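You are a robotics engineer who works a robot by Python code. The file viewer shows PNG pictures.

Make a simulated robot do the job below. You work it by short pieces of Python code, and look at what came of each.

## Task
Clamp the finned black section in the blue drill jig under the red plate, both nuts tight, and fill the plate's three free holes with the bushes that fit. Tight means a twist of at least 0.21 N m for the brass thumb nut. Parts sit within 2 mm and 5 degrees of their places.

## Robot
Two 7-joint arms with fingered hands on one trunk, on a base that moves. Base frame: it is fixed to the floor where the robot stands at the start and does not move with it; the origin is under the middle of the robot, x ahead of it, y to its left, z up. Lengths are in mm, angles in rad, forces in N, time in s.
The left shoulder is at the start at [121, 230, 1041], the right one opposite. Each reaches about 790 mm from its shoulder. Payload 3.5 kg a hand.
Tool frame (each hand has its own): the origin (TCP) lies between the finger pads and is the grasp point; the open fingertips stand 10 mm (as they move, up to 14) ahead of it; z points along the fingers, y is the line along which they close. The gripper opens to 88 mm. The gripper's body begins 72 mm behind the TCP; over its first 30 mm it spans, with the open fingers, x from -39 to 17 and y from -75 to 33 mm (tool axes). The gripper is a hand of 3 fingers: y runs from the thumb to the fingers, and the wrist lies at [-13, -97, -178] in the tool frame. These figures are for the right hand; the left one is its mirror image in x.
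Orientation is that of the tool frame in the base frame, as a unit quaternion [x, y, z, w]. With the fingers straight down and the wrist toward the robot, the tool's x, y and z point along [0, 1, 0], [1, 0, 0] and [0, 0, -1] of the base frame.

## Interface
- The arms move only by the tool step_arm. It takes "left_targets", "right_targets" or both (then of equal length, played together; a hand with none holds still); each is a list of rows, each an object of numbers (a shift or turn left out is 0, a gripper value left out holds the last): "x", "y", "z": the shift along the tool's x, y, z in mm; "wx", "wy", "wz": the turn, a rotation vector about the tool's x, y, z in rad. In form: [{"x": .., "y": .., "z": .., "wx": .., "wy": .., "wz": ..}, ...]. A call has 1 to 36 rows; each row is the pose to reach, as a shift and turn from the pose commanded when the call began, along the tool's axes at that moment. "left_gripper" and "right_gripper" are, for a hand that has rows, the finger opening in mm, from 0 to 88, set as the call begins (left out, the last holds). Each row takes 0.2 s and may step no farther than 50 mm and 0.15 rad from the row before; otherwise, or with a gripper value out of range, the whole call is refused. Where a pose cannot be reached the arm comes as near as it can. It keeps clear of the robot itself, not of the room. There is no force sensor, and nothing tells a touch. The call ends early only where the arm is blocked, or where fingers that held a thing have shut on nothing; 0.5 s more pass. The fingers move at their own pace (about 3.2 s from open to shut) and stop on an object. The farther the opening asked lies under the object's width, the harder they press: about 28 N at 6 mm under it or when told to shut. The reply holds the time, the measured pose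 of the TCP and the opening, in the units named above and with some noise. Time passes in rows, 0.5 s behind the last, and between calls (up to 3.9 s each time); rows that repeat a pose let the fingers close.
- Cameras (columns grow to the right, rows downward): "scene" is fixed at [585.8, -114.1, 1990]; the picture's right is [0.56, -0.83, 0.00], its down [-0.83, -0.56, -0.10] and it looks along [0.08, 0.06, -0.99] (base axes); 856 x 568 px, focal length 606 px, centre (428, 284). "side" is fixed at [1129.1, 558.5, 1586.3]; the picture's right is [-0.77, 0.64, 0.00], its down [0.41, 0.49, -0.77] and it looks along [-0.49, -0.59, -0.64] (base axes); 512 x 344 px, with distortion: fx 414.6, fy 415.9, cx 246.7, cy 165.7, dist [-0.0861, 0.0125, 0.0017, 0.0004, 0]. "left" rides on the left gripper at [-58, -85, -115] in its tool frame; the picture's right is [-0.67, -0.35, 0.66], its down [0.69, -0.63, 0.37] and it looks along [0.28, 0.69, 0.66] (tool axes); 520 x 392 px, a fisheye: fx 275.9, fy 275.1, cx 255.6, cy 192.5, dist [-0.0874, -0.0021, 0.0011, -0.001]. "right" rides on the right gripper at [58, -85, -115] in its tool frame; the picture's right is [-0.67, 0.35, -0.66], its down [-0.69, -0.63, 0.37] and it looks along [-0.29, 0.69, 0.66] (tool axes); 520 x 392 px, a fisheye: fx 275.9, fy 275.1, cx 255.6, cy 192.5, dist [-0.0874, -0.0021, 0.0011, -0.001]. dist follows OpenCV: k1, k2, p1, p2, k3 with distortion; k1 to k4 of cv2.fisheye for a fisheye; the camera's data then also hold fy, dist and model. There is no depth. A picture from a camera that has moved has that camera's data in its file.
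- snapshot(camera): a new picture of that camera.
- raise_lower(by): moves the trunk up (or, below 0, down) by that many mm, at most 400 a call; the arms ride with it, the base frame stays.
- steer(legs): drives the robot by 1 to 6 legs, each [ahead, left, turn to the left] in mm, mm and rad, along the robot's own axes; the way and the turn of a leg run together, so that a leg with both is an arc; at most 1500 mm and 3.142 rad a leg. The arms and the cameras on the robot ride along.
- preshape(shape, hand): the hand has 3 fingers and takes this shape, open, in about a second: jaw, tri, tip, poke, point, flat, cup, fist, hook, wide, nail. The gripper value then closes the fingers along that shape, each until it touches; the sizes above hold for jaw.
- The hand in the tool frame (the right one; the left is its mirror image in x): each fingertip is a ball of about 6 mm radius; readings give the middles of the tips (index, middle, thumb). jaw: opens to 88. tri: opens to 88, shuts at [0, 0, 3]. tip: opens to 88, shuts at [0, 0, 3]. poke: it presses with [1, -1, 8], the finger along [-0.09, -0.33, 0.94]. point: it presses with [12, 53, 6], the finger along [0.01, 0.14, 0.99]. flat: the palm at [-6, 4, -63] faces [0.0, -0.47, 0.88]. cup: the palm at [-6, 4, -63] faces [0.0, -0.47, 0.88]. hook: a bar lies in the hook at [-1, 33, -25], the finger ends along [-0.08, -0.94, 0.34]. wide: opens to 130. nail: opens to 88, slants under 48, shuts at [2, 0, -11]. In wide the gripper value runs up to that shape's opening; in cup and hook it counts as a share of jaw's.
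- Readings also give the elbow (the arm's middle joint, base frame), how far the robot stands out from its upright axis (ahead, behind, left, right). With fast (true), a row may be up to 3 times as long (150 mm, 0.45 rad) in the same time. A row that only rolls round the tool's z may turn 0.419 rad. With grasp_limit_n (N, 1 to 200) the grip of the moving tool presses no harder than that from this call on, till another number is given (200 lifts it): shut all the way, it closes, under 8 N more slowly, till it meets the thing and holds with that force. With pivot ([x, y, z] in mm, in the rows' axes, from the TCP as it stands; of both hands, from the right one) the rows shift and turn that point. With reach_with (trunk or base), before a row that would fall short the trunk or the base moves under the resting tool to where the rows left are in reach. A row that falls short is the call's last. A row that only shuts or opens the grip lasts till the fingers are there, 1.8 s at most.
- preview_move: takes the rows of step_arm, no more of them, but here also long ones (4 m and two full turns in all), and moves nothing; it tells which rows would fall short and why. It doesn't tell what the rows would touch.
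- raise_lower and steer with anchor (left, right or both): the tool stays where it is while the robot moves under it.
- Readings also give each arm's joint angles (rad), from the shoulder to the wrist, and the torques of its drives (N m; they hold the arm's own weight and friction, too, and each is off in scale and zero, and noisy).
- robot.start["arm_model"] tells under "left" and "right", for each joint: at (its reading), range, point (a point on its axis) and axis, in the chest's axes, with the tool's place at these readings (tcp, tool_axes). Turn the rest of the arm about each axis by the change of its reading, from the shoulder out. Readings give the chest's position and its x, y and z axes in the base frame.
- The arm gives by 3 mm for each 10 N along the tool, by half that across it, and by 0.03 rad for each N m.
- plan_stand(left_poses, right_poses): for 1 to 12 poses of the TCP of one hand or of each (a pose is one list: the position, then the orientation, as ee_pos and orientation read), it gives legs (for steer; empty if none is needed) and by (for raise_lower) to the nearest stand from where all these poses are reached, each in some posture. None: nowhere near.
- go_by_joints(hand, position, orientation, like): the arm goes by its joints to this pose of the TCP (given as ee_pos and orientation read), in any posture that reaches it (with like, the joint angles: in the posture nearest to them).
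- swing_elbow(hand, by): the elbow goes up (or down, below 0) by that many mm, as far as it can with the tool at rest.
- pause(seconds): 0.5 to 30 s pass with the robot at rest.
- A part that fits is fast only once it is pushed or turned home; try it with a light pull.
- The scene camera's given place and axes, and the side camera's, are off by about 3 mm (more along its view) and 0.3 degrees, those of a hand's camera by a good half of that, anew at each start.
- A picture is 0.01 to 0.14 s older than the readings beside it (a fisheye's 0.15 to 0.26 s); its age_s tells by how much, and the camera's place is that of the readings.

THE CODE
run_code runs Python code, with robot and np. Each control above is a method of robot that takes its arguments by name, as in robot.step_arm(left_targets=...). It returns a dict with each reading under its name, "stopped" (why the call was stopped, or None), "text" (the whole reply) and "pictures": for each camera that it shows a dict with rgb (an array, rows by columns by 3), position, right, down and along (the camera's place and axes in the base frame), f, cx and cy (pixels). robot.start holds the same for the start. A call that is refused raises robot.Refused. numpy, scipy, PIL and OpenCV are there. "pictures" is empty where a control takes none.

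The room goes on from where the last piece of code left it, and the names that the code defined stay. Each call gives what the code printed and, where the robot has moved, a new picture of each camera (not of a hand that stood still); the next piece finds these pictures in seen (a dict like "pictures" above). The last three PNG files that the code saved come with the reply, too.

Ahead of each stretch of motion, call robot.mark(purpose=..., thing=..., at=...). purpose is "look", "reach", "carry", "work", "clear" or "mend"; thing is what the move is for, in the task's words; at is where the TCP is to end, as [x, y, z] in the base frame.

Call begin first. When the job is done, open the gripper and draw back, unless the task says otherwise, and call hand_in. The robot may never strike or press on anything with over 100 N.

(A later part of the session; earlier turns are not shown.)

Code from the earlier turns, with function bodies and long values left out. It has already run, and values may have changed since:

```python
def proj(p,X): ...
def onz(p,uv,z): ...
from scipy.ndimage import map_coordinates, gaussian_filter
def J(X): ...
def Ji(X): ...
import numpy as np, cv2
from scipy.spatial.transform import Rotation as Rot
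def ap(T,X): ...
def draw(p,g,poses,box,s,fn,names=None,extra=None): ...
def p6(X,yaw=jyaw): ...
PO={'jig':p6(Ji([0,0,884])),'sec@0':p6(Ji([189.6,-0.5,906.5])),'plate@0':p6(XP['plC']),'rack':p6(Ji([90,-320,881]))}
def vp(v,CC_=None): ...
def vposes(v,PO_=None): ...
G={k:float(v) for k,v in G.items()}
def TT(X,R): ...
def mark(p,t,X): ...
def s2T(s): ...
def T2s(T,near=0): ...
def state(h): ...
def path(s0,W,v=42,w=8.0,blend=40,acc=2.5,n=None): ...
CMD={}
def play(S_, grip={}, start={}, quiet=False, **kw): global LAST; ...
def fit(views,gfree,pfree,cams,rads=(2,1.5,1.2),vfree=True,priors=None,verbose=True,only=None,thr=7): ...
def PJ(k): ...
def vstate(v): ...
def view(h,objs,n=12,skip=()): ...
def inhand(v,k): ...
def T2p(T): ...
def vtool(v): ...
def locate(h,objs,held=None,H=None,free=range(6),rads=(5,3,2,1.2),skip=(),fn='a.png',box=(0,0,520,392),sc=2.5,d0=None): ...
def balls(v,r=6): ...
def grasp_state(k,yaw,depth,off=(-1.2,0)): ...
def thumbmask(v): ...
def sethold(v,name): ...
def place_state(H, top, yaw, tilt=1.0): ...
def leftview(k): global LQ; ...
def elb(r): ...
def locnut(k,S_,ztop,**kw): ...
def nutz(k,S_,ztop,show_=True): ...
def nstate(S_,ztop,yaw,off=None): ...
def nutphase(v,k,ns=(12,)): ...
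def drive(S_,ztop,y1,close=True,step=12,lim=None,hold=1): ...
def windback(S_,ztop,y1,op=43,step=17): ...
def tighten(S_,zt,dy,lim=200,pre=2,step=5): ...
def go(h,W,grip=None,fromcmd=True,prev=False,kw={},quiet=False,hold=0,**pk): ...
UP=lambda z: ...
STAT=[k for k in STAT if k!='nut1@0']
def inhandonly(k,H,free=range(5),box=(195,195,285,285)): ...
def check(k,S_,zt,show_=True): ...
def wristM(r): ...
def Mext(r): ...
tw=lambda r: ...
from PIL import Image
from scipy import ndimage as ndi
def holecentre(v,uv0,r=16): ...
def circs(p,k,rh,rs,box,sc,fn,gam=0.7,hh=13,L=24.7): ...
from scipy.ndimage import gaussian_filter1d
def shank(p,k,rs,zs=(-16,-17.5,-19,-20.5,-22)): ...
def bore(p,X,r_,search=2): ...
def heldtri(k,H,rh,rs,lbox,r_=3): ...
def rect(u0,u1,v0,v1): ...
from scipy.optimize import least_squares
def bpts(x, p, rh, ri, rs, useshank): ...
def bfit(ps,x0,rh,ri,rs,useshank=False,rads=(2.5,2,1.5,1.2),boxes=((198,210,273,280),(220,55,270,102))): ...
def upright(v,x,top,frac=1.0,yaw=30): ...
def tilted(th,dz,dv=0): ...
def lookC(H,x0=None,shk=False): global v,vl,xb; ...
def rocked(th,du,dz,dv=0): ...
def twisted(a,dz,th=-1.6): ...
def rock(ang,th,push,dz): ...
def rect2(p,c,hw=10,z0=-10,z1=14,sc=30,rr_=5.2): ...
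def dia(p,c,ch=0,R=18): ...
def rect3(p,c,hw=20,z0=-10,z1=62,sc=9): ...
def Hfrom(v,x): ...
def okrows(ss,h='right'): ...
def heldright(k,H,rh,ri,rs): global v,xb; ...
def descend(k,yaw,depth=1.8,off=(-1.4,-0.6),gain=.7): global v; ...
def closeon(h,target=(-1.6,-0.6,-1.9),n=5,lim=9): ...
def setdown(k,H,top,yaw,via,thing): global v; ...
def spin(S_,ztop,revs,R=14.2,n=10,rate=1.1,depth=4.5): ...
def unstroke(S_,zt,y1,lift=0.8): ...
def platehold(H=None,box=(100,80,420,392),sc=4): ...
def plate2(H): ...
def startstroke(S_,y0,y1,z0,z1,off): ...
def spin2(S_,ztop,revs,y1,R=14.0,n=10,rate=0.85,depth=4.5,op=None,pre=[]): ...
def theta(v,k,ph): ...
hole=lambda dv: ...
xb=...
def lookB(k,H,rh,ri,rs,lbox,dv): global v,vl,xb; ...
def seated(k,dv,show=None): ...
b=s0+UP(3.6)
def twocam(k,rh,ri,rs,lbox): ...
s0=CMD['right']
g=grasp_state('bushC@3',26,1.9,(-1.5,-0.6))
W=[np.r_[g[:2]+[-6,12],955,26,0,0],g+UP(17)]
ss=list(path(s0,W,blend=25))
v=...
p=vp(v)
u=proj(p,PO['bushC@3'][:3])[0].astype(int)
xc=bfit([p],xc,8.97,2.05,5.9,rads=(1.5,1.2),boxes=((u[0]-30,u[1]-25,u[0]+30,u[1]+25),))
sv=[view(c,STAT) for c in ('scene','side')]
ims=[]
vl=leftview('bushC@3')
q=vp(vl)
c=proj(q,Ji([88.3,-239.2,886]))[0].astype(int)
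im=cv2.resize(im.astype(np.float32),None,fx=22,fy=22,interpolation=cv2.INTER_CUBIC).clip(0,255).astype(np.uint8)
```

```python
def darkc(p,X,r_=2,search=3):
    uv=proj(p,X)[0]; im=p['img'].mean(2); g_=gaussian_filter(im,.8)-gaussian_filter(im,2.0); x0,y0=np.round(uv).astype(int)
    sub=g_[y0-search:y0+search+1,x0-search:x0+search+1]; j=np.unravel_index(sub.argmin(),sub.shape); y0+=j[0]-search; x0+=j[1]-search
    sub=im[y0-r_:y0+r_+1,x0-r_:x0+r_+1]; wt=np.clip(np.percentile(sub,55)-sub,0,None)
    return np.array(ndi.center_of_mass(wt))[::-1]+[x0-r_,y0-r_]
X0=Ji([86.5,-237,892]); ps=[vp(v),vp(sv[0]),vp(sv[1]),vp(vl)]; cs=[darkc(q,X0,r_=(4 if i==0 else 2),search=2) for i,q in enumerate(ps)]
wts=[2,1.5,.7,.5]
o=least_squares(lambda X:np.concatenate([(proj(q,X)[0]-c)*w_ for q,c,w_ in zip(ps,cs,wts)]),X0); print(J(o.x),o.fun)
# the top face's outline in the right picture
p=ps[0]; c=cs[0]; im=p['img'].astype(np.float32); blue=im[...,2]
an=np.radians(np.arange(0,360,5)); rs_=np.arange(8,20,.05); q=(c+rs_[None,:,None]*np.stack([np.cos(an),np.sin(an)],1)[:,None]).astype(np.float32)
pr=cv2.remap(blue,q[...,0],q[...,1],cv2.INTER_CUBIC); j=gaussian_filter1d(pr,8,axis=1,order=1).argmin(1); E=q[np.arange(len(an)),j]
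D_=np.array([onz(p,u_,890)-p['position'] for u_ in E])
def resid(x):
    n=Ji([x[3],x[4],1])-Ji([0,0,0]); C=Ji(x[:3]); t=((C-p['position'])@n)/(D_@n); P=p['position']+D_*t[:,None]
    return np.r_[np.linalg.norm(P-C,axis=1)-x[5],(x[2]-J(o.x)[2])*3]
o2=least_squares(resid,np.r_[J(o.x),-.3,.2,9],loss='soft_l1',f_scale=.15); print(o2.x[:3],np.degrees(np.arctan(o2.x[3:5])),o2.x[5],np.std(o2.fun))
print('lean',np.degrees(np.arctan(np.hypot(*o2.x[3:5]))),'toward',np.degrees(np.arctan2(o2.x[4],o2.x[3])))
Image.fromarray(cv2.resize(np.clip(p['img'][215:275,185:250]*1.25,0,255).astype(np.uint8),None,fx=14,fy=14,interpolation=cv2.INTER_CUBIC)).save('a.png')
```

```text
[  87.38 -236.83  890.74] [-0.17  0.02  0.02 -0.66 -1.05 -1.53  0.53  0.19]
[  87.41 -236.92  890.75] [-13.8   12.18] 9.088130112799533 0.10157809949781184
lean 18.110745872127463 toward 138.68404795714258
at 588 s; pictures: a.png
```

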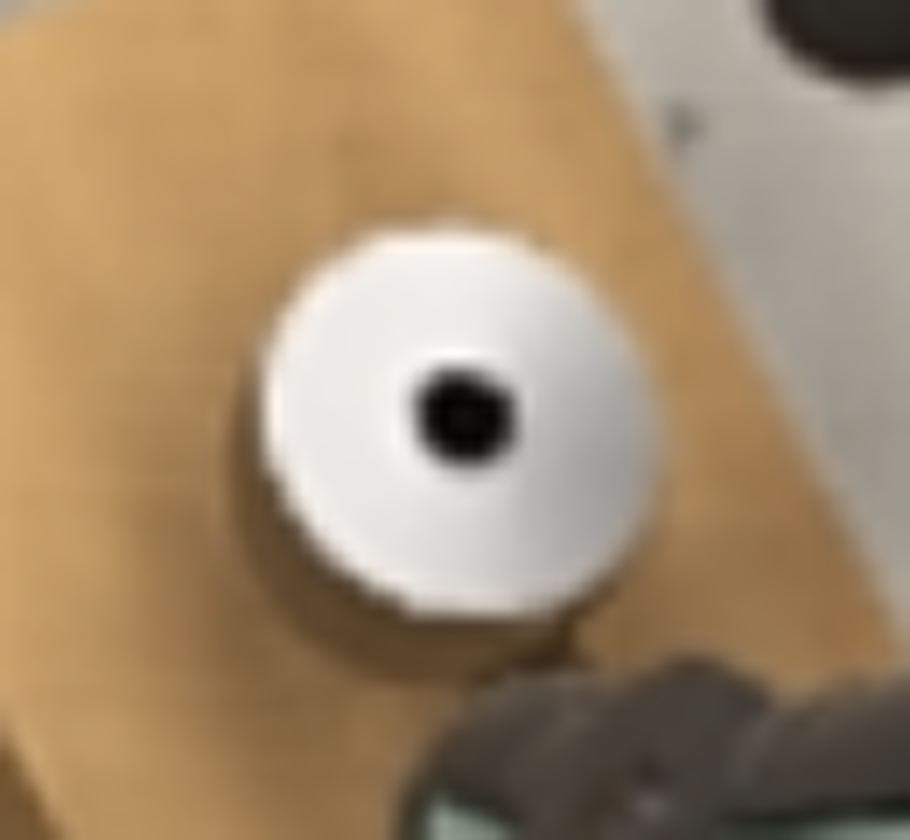

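```python
for q,c in zip(ps,cs): print(q['cam'],[np.round(J(onz(q,c,z))[:2],2) for z in (890.5,892.5,894.5)])
p=ps[0]; a=np.radians(np.arange(0,360,8.)); sc=14; x0,y0=185,215
im=cv2.resize(np.clip(p['img'][215:275,185:250]*1.25,0,255).astype(np.uint8),None,fx=sc,fy=sc,interpolation=cv2.INTER_CUBIC)
for R_,col in ((8.5,(0,255,0)),(9.5,(0,255,255))):
    X=np.array([Ji([88.28+R_*np.cos(t),-239.17+R_*np.sin(t),881.57]) for t in a])
    for uu in (proj(p,X)-[x0,y0]+.5)*sc-.5: cv2.circle(im,(int(uu[0]),int(uu[1])),2,col,-1)
Image.fromarray(im).save('a.png')
def holeR(p,cen,rr_):
    an=np.radians(np.arange(0,360,10)); X=np.array([[Ji([cen[0]+r_*np.cos(t),cen[1]+r_*np.sin(t),cen[2]]) for r_ in rr_] for t in an])
    uv=proj(p,X.reshape(-1,3)).reshape(len(an),len(rr_),2).astype(np.float32); pr=cv2.remap(p['img'][...,0].astype(np.float32),uv[...,0],uv[...,1],cv2.INTER_CUBIC)
    R_=rr_[gaussian_filter1d(pr,6,axis=1,order=1,mode='nearest').argmax(1)]; return np.linalg.lstsq(np.stack([an*0+1,np.cos(an),np.sin(an)],1),R_,rcond=None)[0]
print('hole2',holeR(p,[88.24,-293.05,881.57],np.arange(10,15,.05)),'hole3',holeR(p,[88.2,-346.9,881.57],np.arange(4,9,.05)))
```

```text
right [array([  87.62, -236.87]), array([  86.16, -236.73]), array([  84.69, -236.6 ])]
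scene [array([  86.64, -237.06]), array([  86.3 , -236.85]), array([  85.96, -236.65])]
side [array([  91.07, -228.33]), array([  92.55, -226.61]), array([  94.04, -224.88])]
left [array([  90.94, -244.7 ]), array([  88.86, -238.66]), array([  86.78, -232.63])]
hole2 [13.06  0.09  0.02] hole3 [ 6.58  0.14 -0.19]
at 588 s; pictures: a.png
```

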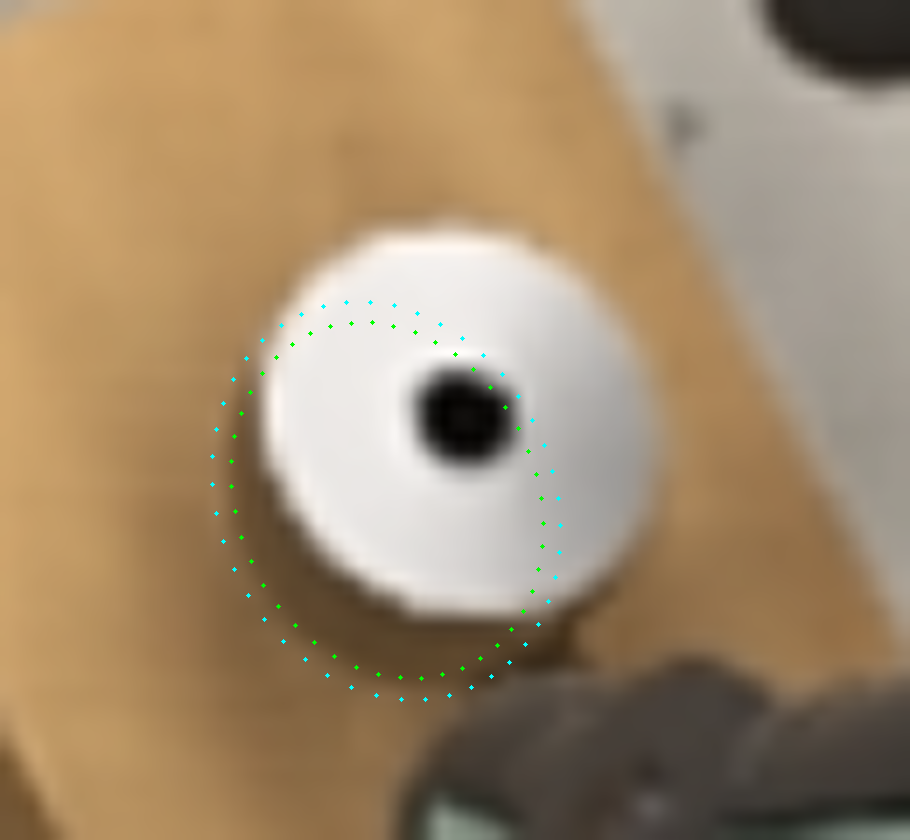

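```python
TOPC=np.array([86.1,-236.8,892.7]); ld=np.radians(139)
def leanR(deg):
    db=Ji([np.cos(ld),np.sin(ld),0])-Ji([0,0,0]); return Rot.from_rotvec(np.cross([0,0,1],db)*np.radians(deg)).as_matrix()
PO['bushC@3']=T2p(TT(Ji(TOPC),leanR(17)))
Rg=leanR(8)@s2T([0,0,0,42])[:3,:3]
gC=T2s(TT(Ji(TOPC)-Rg@[-1.0,-0.6,-0.6],Rg),42); print(gC)
s0=CMD['right']; err=(vstate(v)-s0)*[.6,.6,.5,0,0,0]; s=gC-err+UP(1.2)
ss=[s0+(s-s0)*np.array([a_,a_,b_,a_,a_,a_]) for a_,b_ in ((.25,.1),(.62,.35),(.92,.7),(1,.93),(1,1),(1,1))]
if okrows(ss):
    r=play({'right':ss},{'right':30},{'right':s0}); print(Mext(r))
    v=locate('right',STAT,fn=None); h=inhand(v,'bushC@3')[:3,3]; print(h)
    p=vp(v); c=darkc(p,PO['bushC@3'][:3],4,3); print([np.round(J(onz(p,c,z))[:2],2) for z in (890.5,892.5,894.5)])
    print('tips z',J(ap(vtool(v),v['tips']))[:,2])
    draw(vp(v),G,vposes(v),(170,180,300,310),8,'a.png',extra=balls(v))
```

```text
[  85.95 -235.72  891.98   42.     -5.25   -6.04]
every row is in reach
t 589.5 stopped None ["right joints allow a turn about the tool's z of: [1.396, -4.712]"]
right at [  84.58 -236.99  892.8    41.73   -5.33   -5.91] cmd [  85.25 -233.66  892.41   42.     -5.25   -6.04] open 29.9 [[5.3, 21.2, 3.8], [-10.6, 21.4, 2.5], [0.3, -21.2, 3.2]] 
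  q [1.117, 1.543, -2.028, 1.948, -0.19, -0.41, 1.899] tau [6.37, 6.05, 3.44, -0.21, -0.08, -0.08, 0.05]
[ 0.11 -0.1   0.07]
n 104 mad px 0.191 [0.19]
 d right [-0.13  0.14  0.51 -2.42  0.38 -1.64] in J [ 0.31 -0.01 -0.44]
vstate [  84.87 -236.61  892.35   41.77   -5.16   -5.91] cmd [  85.25 -233.66  892.41   42.     -5.25   -6.04]
[-1.    0.79 -0.2 ]
[array([  88.32, -236.82]), array([  86.12, -236.9 ]), array([  83.92, -236.99])]
tips z [888.22 891.67 888.78]
at 589 s; pictures: scene, right, side, a.png
```

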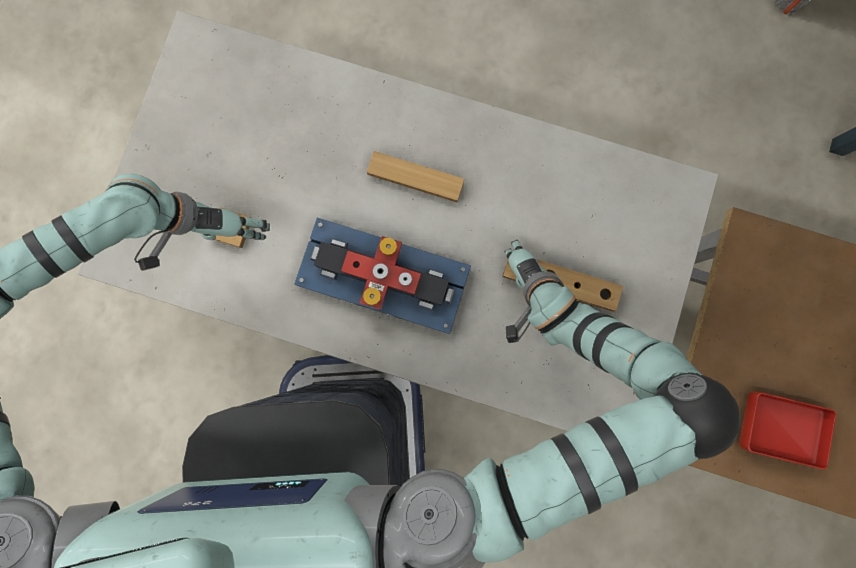

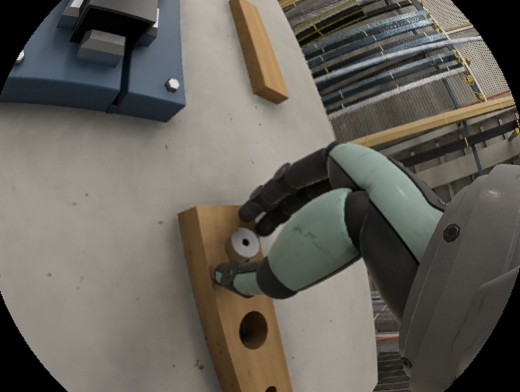

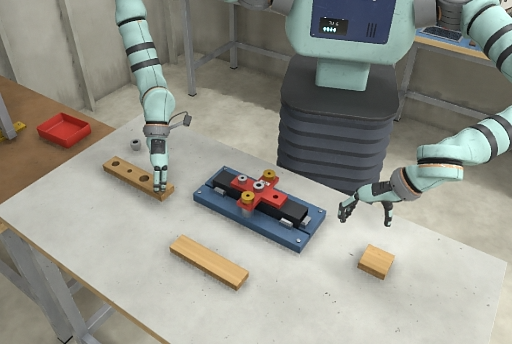

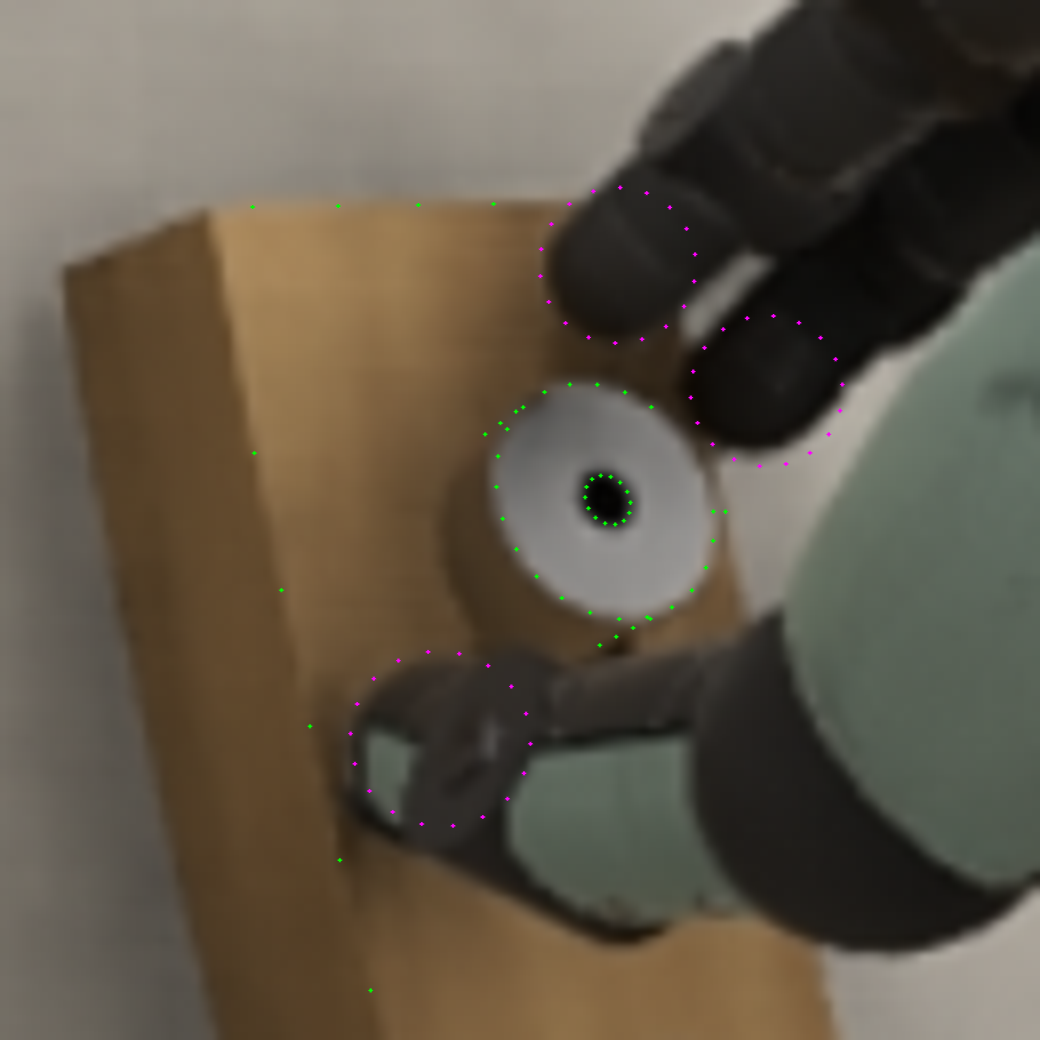

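```python
r=closeon(h,(-1.1,-0.5,-1.1),n=6,lim=9); print(Mext(r)); STAT.remove('bushC@3')
HC=TT([-1.1,-0.5,-0.9],inhand(v,'bushC@3')[:3,:3])
x0=heldright('bushC@1',HC,8.97,2.05,5.9); print('tips z',J(ap(vtool(v),v['tips']))[:,2]); H_=Hfrom(v,xb); print(H_[:3,3],np.degrees(H_[:2,2]))
```

```text
t 591.1 stopped None ["right joints allow a turn about the tool's z of: [1.396, -4.712]"]
right at [  85.93 -236.    892.29   41.77   -5.24   -5.91] cmd [  85.93 -233.05  891.79   42.     -5.25   -6.04] open 9.9 [[5.2, 11.8, 3.3], [-9.2, 10.8, 4.7], [0.2, -11.6, 3.3]] 
  q [1.119, 1.538, -2.028, 1.943, -0.185, -0.408, 1.897] tau [7.28, 5.83, 3.25, -0.33, -0.06, -0.17, 0.0]
[ 0.28 -0.24  0.11]
by the grip: top [  86.24 -236.67  893.01] lean [-13.2   11.42] vstate-cmd [ 0.48 -2.52  0.18 -0.18  0.15  0.15]
top [  93.22 -236.11  886.55] lean deg [-17.82  18.27] bottom [ 100.15 -243.22  864.26] n 31 mad 0.11
tips z [888.21 888.74 888.48]
[-4.16  4.61  6.12] [16.05 -0.08]
at 591 s; pictures: scene, right, side, a.png
```

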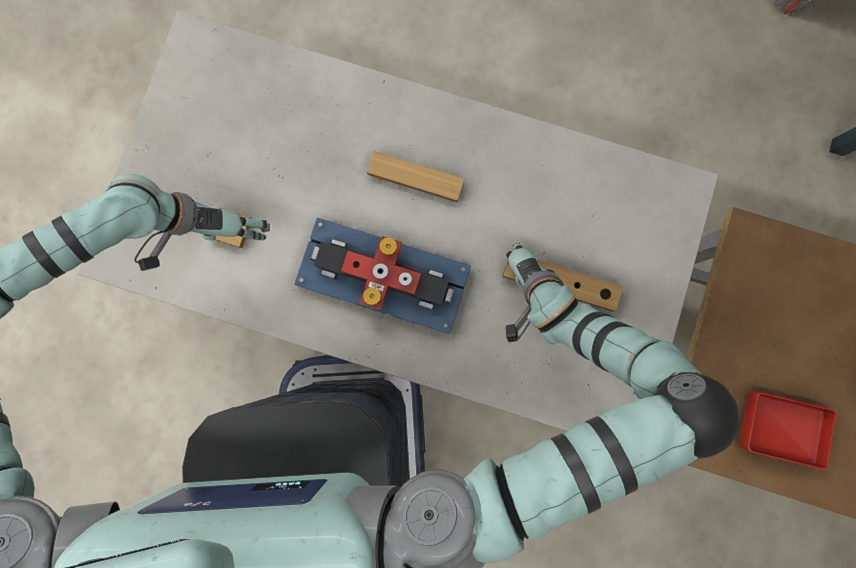

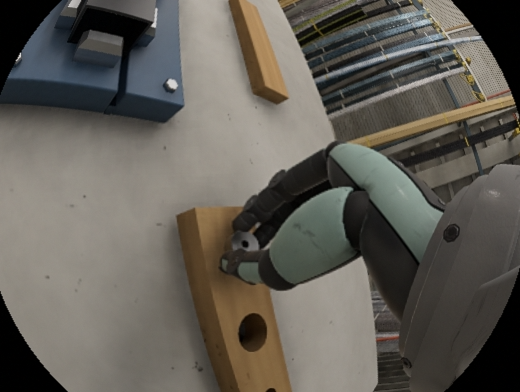

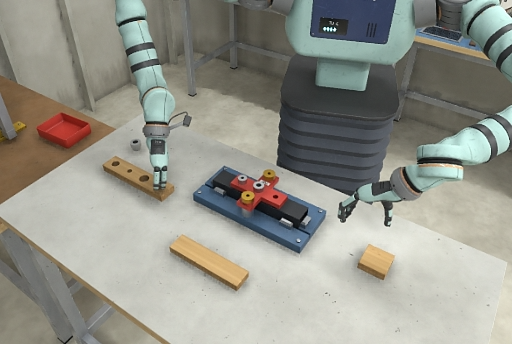

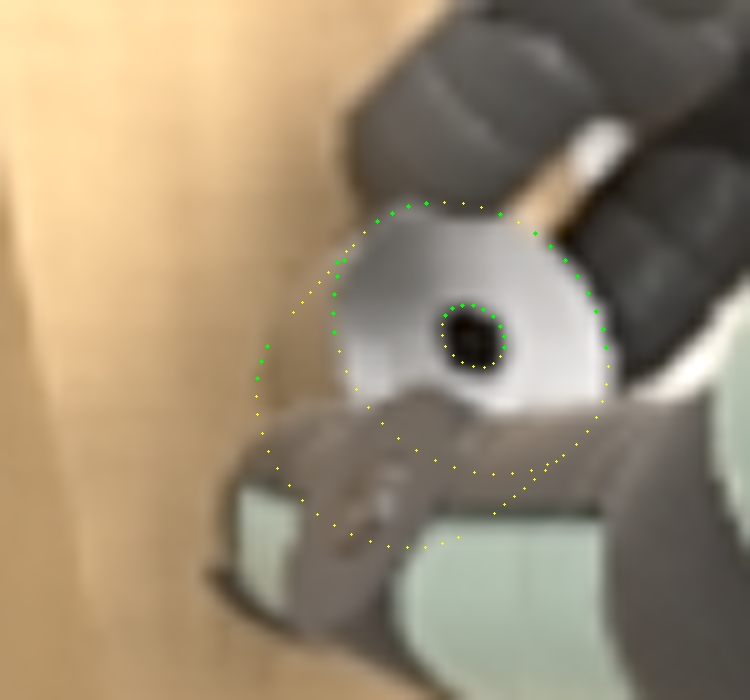

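```python
s0=CMD['right']; dl=np.array([np.cos(ld),np.sin(ld),0,0,0,0])
mark('carry','bush for the left hole',Ji(hole(46)+[0,0,12]))
r=play({'right':[s0+UP(z)+dl*min(z*.25,3.2) for z in (1.2,4,9,16,23,26)]},{},{'right':s0}); print(Mext(r))
x0=heldright('bushC@1',HC,8.97,2.05,5.9); H_=Hfrom(v,xb); print(H_[:3,3],np.degrees(H_[:2,2]))
```

```text
t 592.7 stopped None ["right joints allow a turn about the tool's z of: [1.396, -4.712]"]
right at [  83.3  -232.87  918.06   41.73   -5.41   -5.84] cmd [  83.51 -230.95  917.79   42.     -5.25   -6.04] open 10.4 [[4.5, 9.8, 2.2], [-10.2, 11.0, 3.5], [-0.2, -12.5, 3.4]] 
  q [1.232, 1.599, -2.098, 2.018, -0.073, -0.407, 1.794] tau [6.9, 5.8, 3.56, 0.12, -0.12, 0.03, 0.02]
[ 0.11 -0.01 -0.03]
by the grip: top [  83.95 -233.75  916.69] lean [-13.31  11.44] vstate-cmd [-0.31 -1.63 -2.13 -0.25  0.14  0.05]
top [  83.6  -233.63  916.94] lean deg [-10.24  10.97] bottom [  87.82 -238.15  893.34] n 42 mad 0.14
[-1.21 -0.38 -1.13] [6.85 0.72]
at 593 s; pictures: scene, right, side, a.png
```

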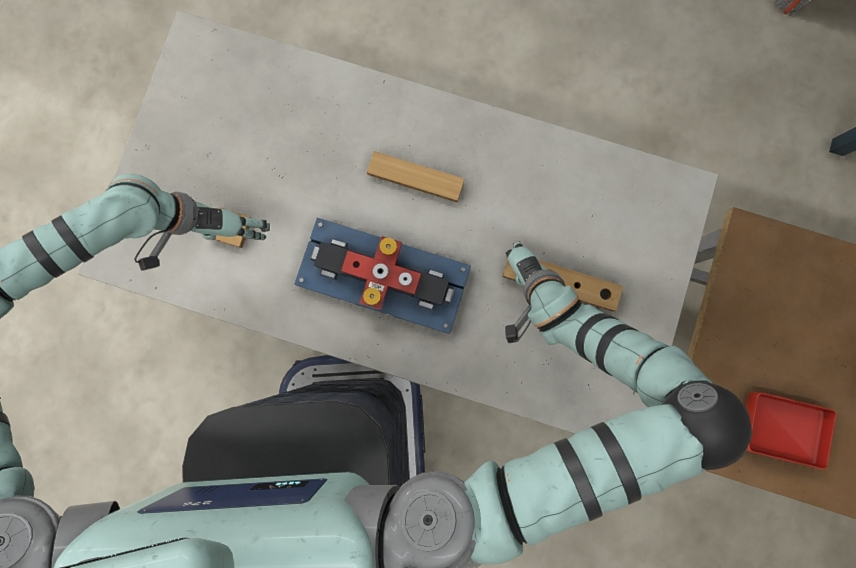

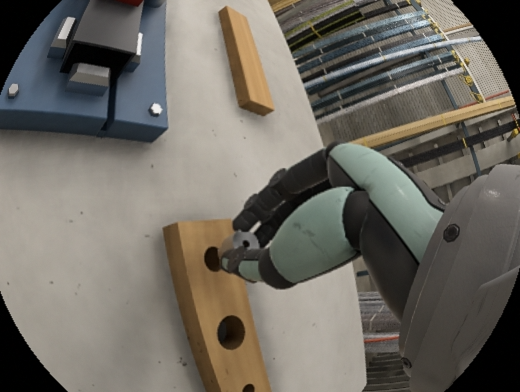

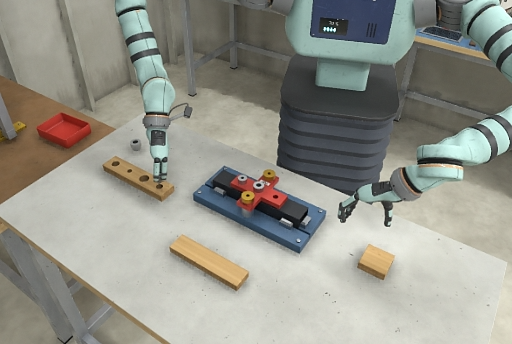

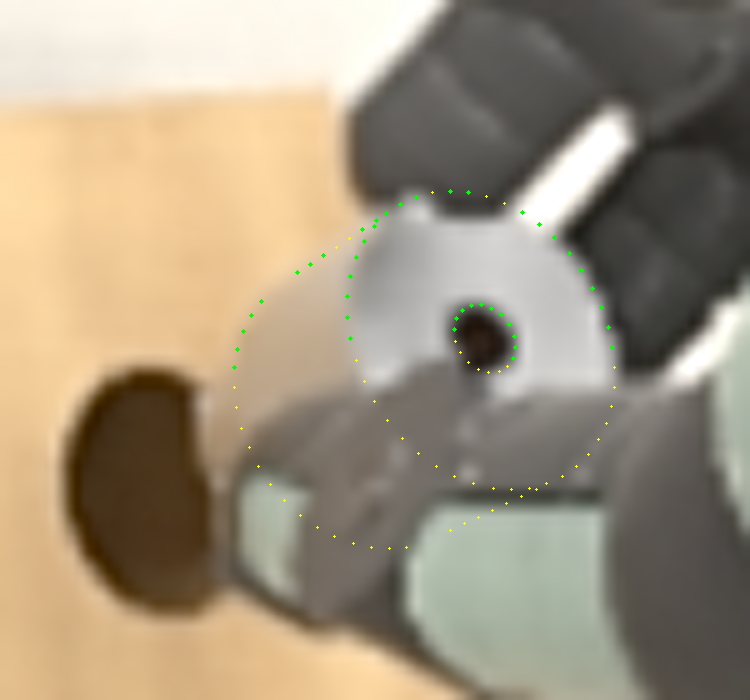

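```python
HC=H_; s0=CMD['right']; s=place_state(HC,hole(46)+[0,0,24.5+7],28,0.7)
ss=list(path(s0,[[74,-215,982,39,-4,-4],np.r_[s[:2]+[3,-10],986,s[3:]],s],blend=26)); ss.append(ss[-1]); print(np.round(ss))
if okrows(ss):
    r=play({'right':ss},{},{'right':s0})
    e=lookB('bushC@1',HC,8.97,2.05,5.9,(212,47,267,97),46)
```

```text
[[  81. -227.  934.   41.   -5.   -6.]
 [  76. -218.  965.   40.   -4.   -5.]
 [  65. -185.  982.   38.   -3.   -3.]
 [  54. -146.  983.   36.   -2.   -2.]
 [  42. -106.  984.   34.   -0.   -1.]
 [  31.  -66.  984.   32.    1.   -1.]
 [  19.  -26.  985.   31.    2.    0.]
 [   8.   13.  986.   29.    4.    1.]
 [  -0.   41.  973.   28.    4.    2.]
 [  -2.   47.  958.   28.    4.    2.]
 [  -2.   47.  958.   28.    4.    2.]]
every row is in reach
t 595.2 stopped None ["right joints allow a turn about the tool's z of: [0.698, -5.934]"]
right at [ -2.19  45.72 959.35  28.04   4.27   2.12] cmd [ -1.74  46.76 957.89  28.     4.48   1.81] open 9.8 [[5.1, 10.7, 3.1], [-9.4, 11.7, 2.9], [-0.5, -12.3, 2.8]] 
  q [1.424, 0.92, -1.89, 2.22, 0.764, -1.283, 2.334] tau [10.04, 4.14, 4.61, 1.01, -0.41, -0.02, 0.02]
by the grip: top [ -1.31  44.99 960.02] vstate-cmd [ 0.16 -0.74  1.1  -0.02 -0.24  0.28]
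top [ -0.79  44.74 959.3 ] lean deg [-1.6   3.44] bottom [ -0.11  43.28 934.95] n 107 mad 0.20
bottom - hole [ 1.37 -2.16  7.54] in hand [-1.47  0.1  -0.43]
at 595 s; pictures: scene, right, side, a.png
```

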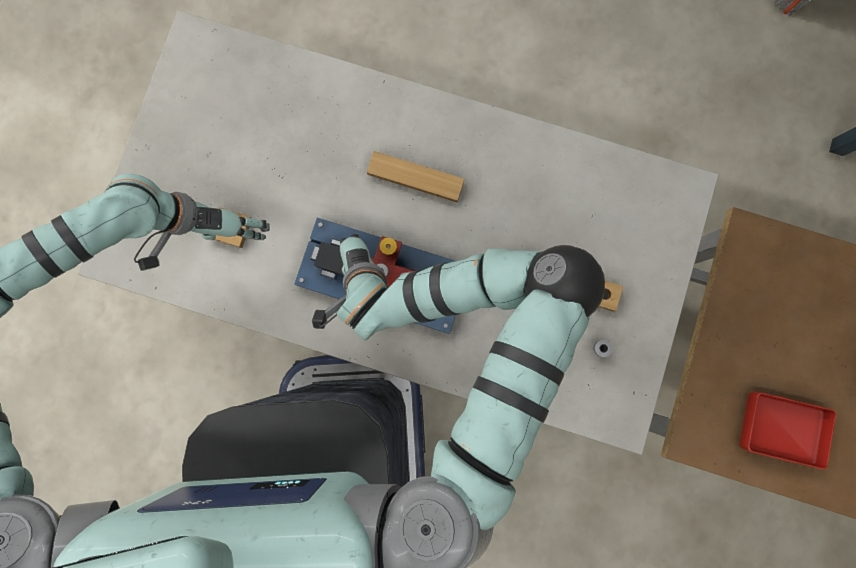

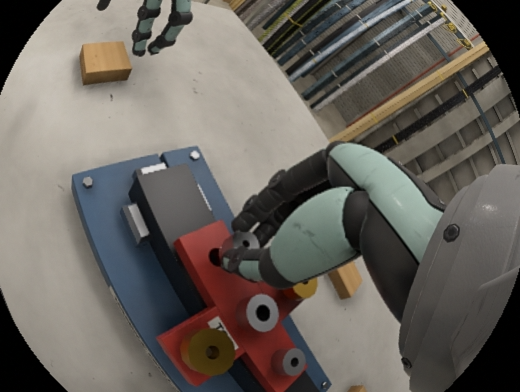

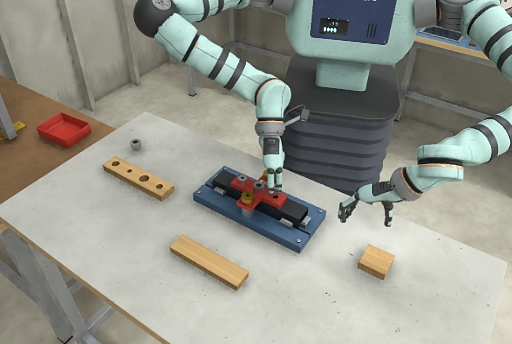

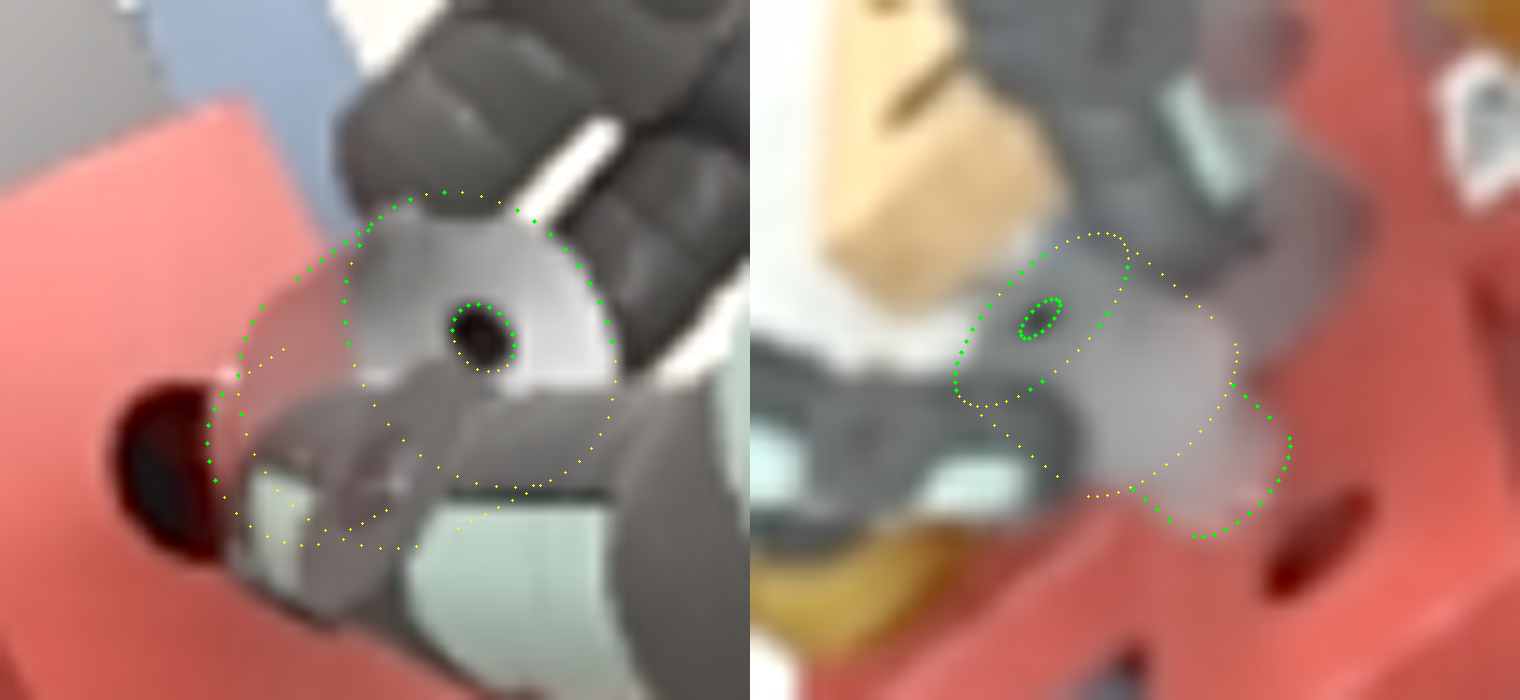

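```python
print('hole in left picture',holeR(vp(vl),hole(46),np.arange(3.5,9,.05)))
HC=Hfrom(v,xb); s0=CMD['right']; err=vstate(v)-s0
s=place_state(HC,hole(46)+[0.15,0,24.4+2.8],28,0.9)-err*[.7,.7,.6,0,1,1]; print(s)
r=play({'right':[s0+(s-s0)*.5,s0+(s-s0)*.9,s,s]},{},{'right':s0}); print(Mext(r))
e=lookB('bushC@1',HC,8.97,2.05,5.9,(215,50,270,100),46)
```

```text
hole in left picture [ 5.98  0.09 -0.18]
[ -2.23  47.25 953.72  28.     7.15   3.04]
t 596.0 stopped None ["right joints allow a turn about the tool's z of: [0.698, -5.76]"]
right at [ -1.47  47.17 954.98  28.05   6.88   3.06] cmd [ -2.23  47.25 953.72  28.     7.15   3.04] open 10.3 [[5.1, 10.7, 3.1], [-9.4, 11.7, 2.9], [-0.5, -12.3, 2.8]] 
  q [1.389, 0.944, -1.88, 2.213, 0.698, -1.222, 2.332] tau [10.18, 3.53, 4.59, 1.08, -0.34, -0.09, 0.04]
[-0.03  0.06 -0.06]
by the grip: top [  0.75  44.5  956.24] vstate-cmd [ 1.97 -1.77  2.28 -0.03 -0.21 -0.12]
top [  0.9   44.5  956.11] lean deg [0.45 2.55] bottom [  0.71  43.41 931.73] n 108 mad 0.20
bottom - hole [ 2.18 -2.02  4.32] in hand [-1.38  0.57 -0.28]
at 596 s; pictures: scene, right, side, a.png
```

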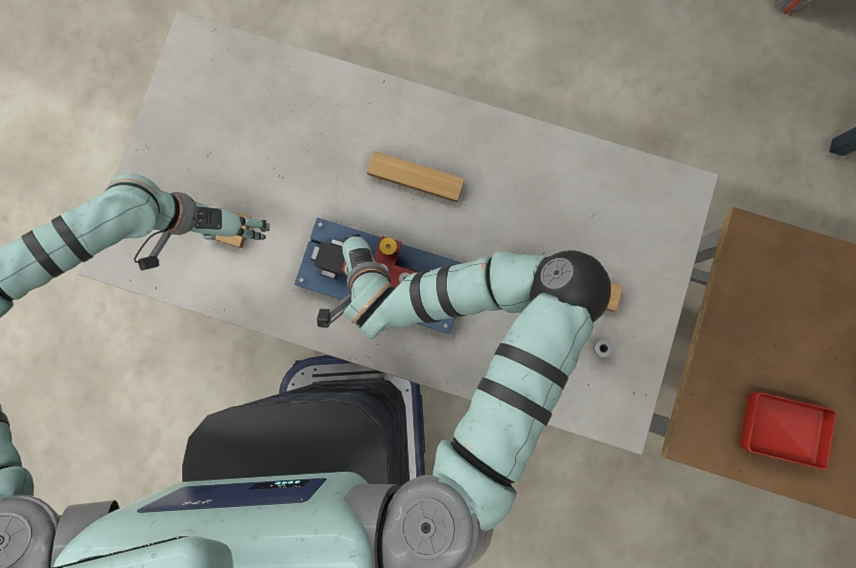

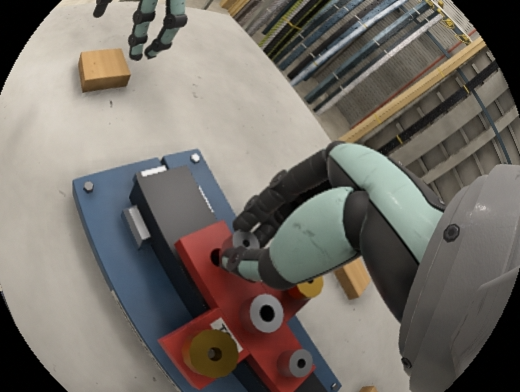

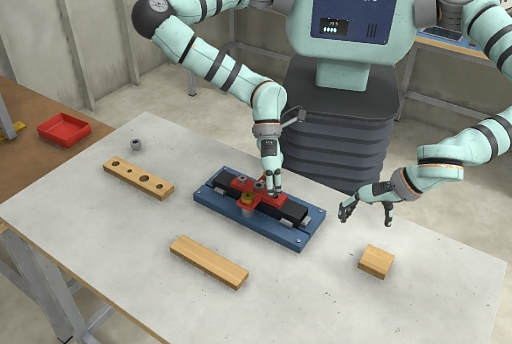

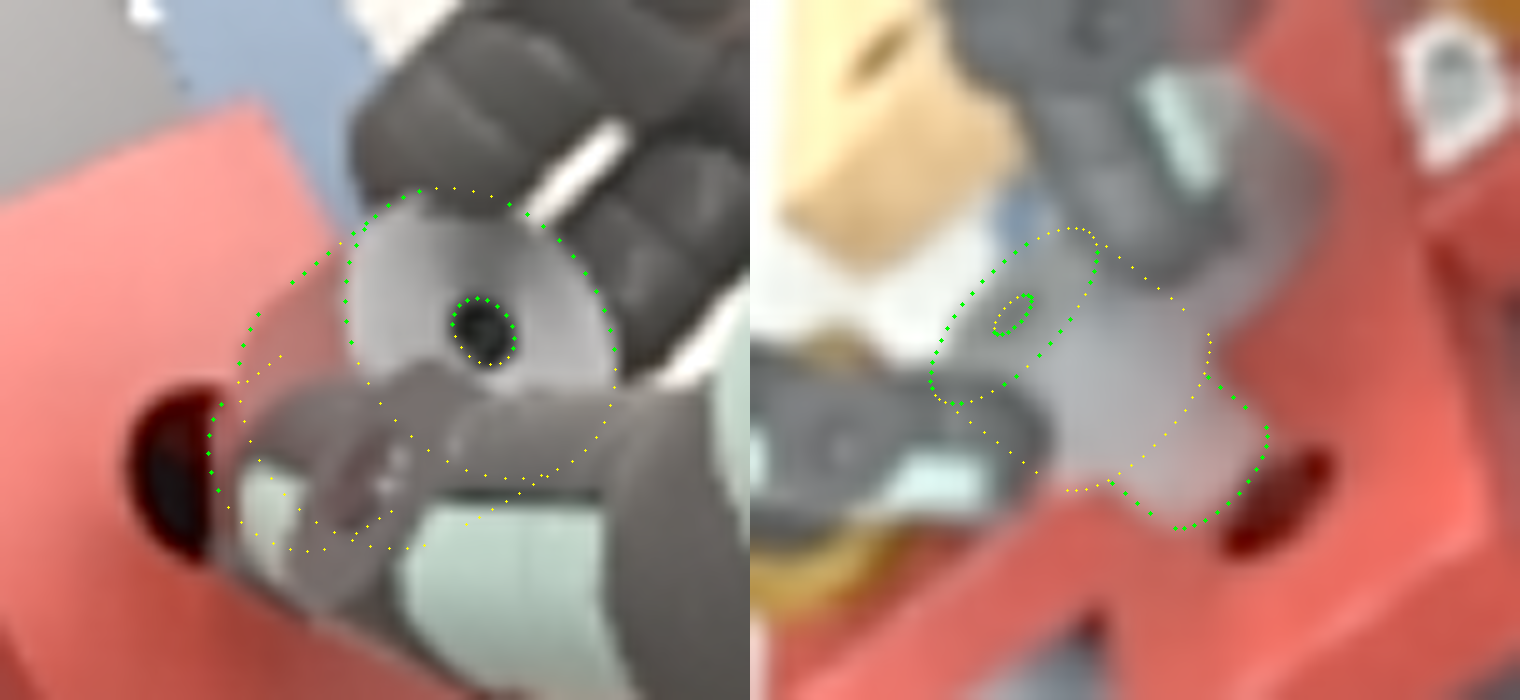

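```python
HC=Hfrom(v,xb)
e=lookB('bushC@1',HC,8.97,2.05,5.9,(215,50,270,100),46)
print(CMD['right'], state('right'))
```

```text
by the grip: top [  0.95  44.54 956.12] vstate-cmd [ 1.96 -1.77  2.29 -0.03 -0.22 -0.12]
top [  0.89  44.5  956.13] lean deg [0.47 2.55] bottom [  0.69  43.41 931.75] n 108 mad 0.19
bottom - hole [ 2.16 -2.02  4.34] in hand [-1.38  0.56 -0.29]
[ -2.23  47.25 953.72  28.     7.15   3.04] [ -1.47  47.17 954.98  28.05   6.88   3.06]
at 596 s; pictures: a.png
```

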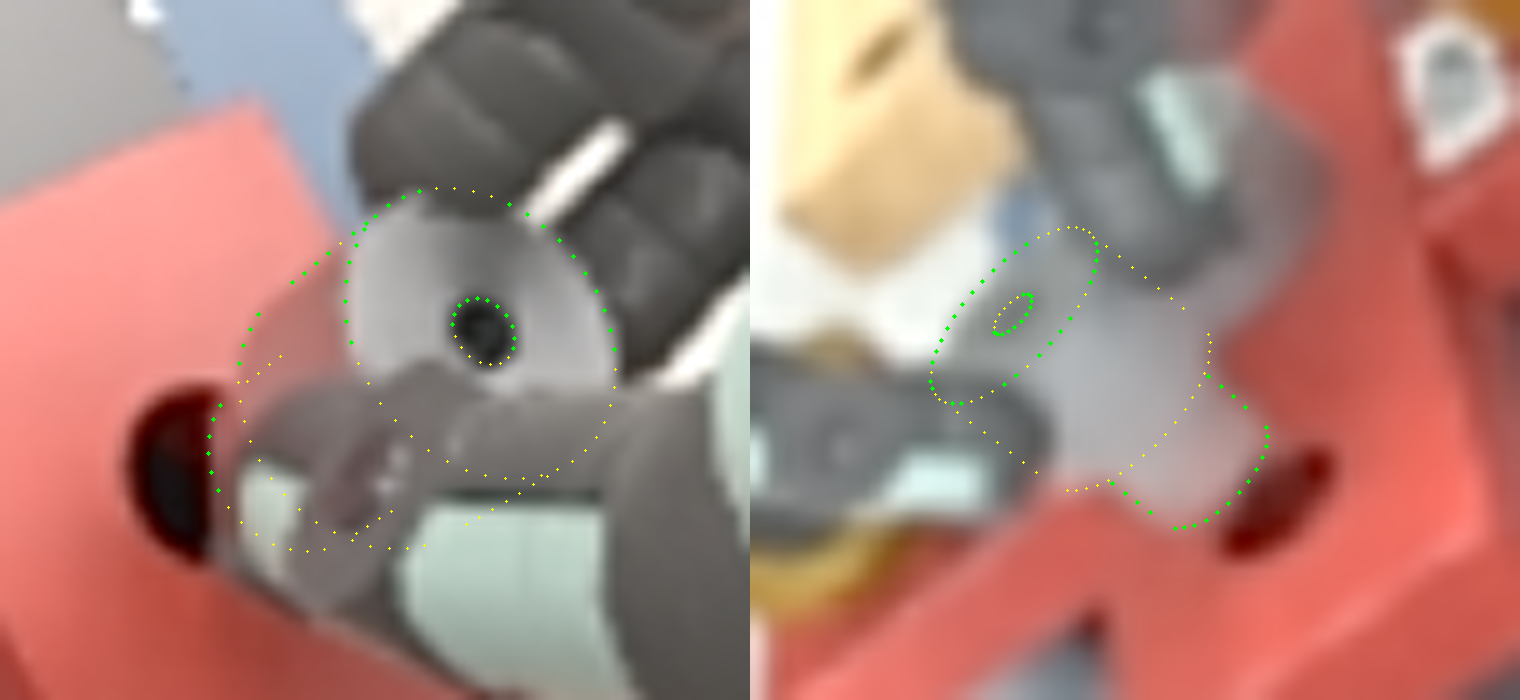

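```python
HC=Hfrom(v,xb); s0=CMD['right']; err=vstate(v)-s0
s=place_state(HC,hole(46)+[0.1,0,24.4+1.8],28,1.0)-err*[.8,.8,.8,0,1,1]; print(s0,s)
mark('carry','bush for the left hole',Ji(hole(46)+[0,0,13]))
r=play({'right':[s0+(s-s0)*.5,s0+(s-s0)*.9,s,s]},{},{'right':s0}); print(Mext(r))
e=lookB('bushC@1',HC,8.97,2.05,5.9,(215,50,270,100),46)
```

```text
[ -2.23  47.25 953.72  28.     7.15   3.04] [ -4.1   47.83 951.7   28.     9.7    2.57]
t 596.9 stopped None ["right joints allow a turn about the tool's z of: [0.698, -5.76]"]
right at [ -3.52  47.16 951.33  27.79   9.6    2.85] cmd [ -4.1   47.83 951.7   28.     9.7    2.57] open 9.4 [[4.9, 9.9, 2.5], [-9.4, 11.7, 2.9], [-0.3, -12.7, 2.8]] 
  q [1.34, 0.958, -1.864, 2.222, 0.618, -1.215, 2.365] tau [9.95, 4.34, 4.57, 1.22, -0.4, -0.08, 0.07]
[-0.09  0.13 -0.08]
by the grip: top [ -2.15  45.82 952.2 ] vstate-cmd [ 1.34 -0.55  0.42 -0.33 -0.25  0.35]
top [ -3.78  45.34 953.58] lean deg [-3.7  -1.43] bottom [ -2.21  45.95 929.24] n 104 mad 0.28
bottom - hole [-0.74  0.52  1.82] in hand [-0.98 -1.76 -1.7 ]
at 597 s; pictures: scene, right, side, a.png
```

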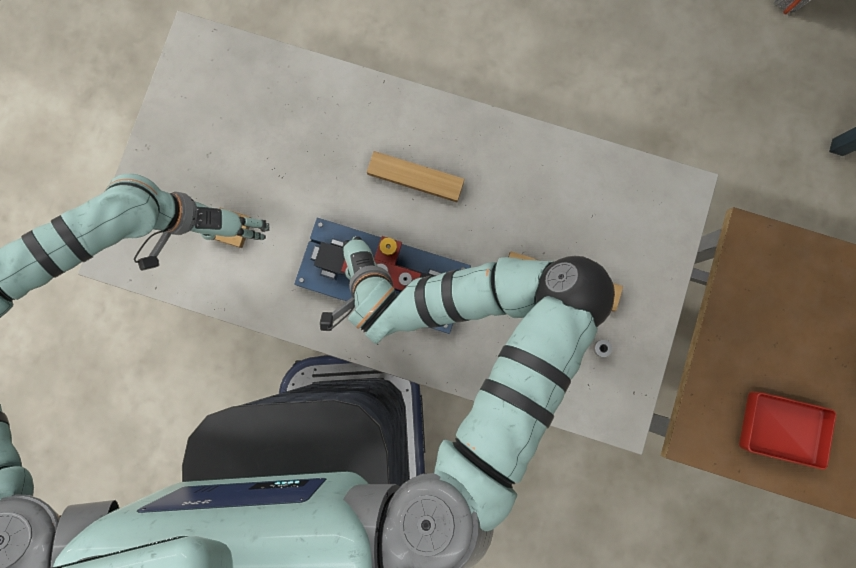

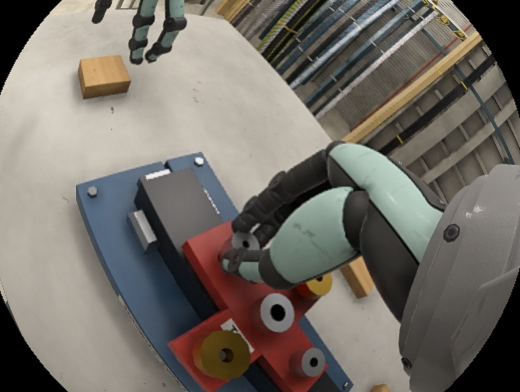

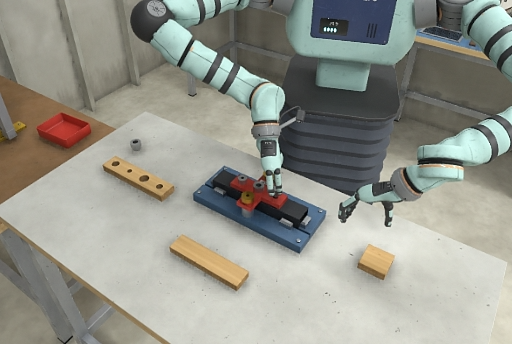

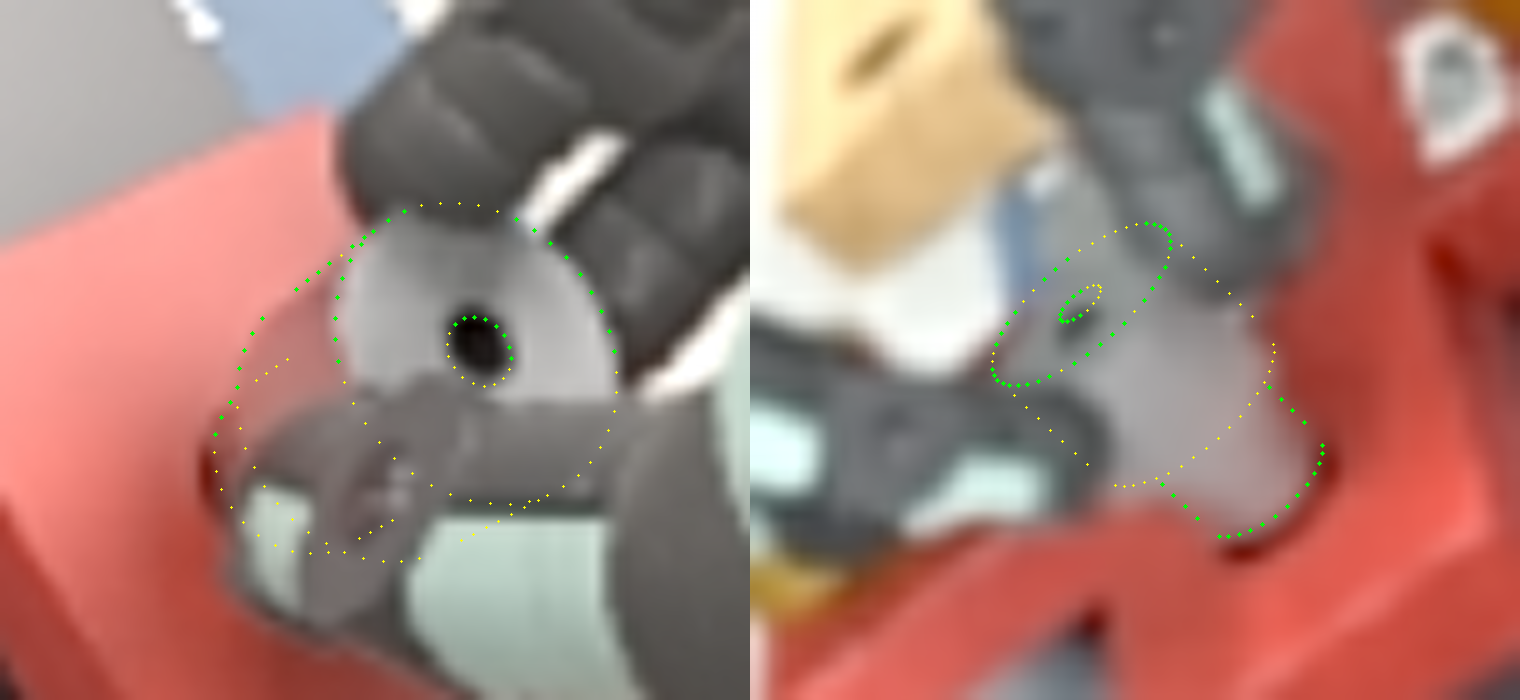

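```python
def darkc(p,u0,w=3):
    u0=np.array(u0,float); im=p['img'].astype(np.float32).mean(2)
    for _ in range(5):
        g=np.arange(-w,w+.01,.2); X,Y=np.meshgrid(g,g); q=cv2.remap(im,(u0[0]+X).astype(np.float32),(u0[1]+Y).astype(np.float32),cv2.INTER_CUBIC)
        m=np.hypot(X,Y)<=w; bg=np.percentile(q[m],70); wt=np.clip(bg-q-0.4*(bg-q[m].min()),0,None)*m; u0=u0+[(wt*X).sum()/wt.sum(),(wt*Y).sum()/wt.sum()]
    return u0
ur=darkc(vp(v),(198+48-.5,210+34.5-.5),5); ul=darkc(vp(vl),(215+(1075-750)/14-.5,50+325/14-.5),2.5)
o=least_squares(lambda X:np.r_[proj(vp(v),Ji(X))[0]-ur,proj(vp(vl),Ji(X))[0]-ul],[-2,46,952.]); print(ur,ul,o.x,o.fun)
xb=bfit([vp(v),vp(vl)],np.r_[o.x,0,0],8.97,2.05,5.9,useshank=True,rads=(1.2,1.2,1.),boxes=((198,210,273,280),(215,50,270,100)))
print(xb[:3]-24.4*np.r_[xb[3:],1]-hole(46),Hfrom(v,xb)[:3,3])
```

```text
[245.21 243.69] [237.88  72.74] [ -2.53  45.96 952.38] [ 0.07 -0.04  0.15 -0.01]
top [ -2.94  45.68 952.88] lean deg [-1.52  1.33] bottom [ -2.29  45.12 928.5 ] n 92 mad 0.24
[-0.82 -0.31  1.07] [-1.18 -0.88 -1.  ]
at 597 s; pictures: a.png
```

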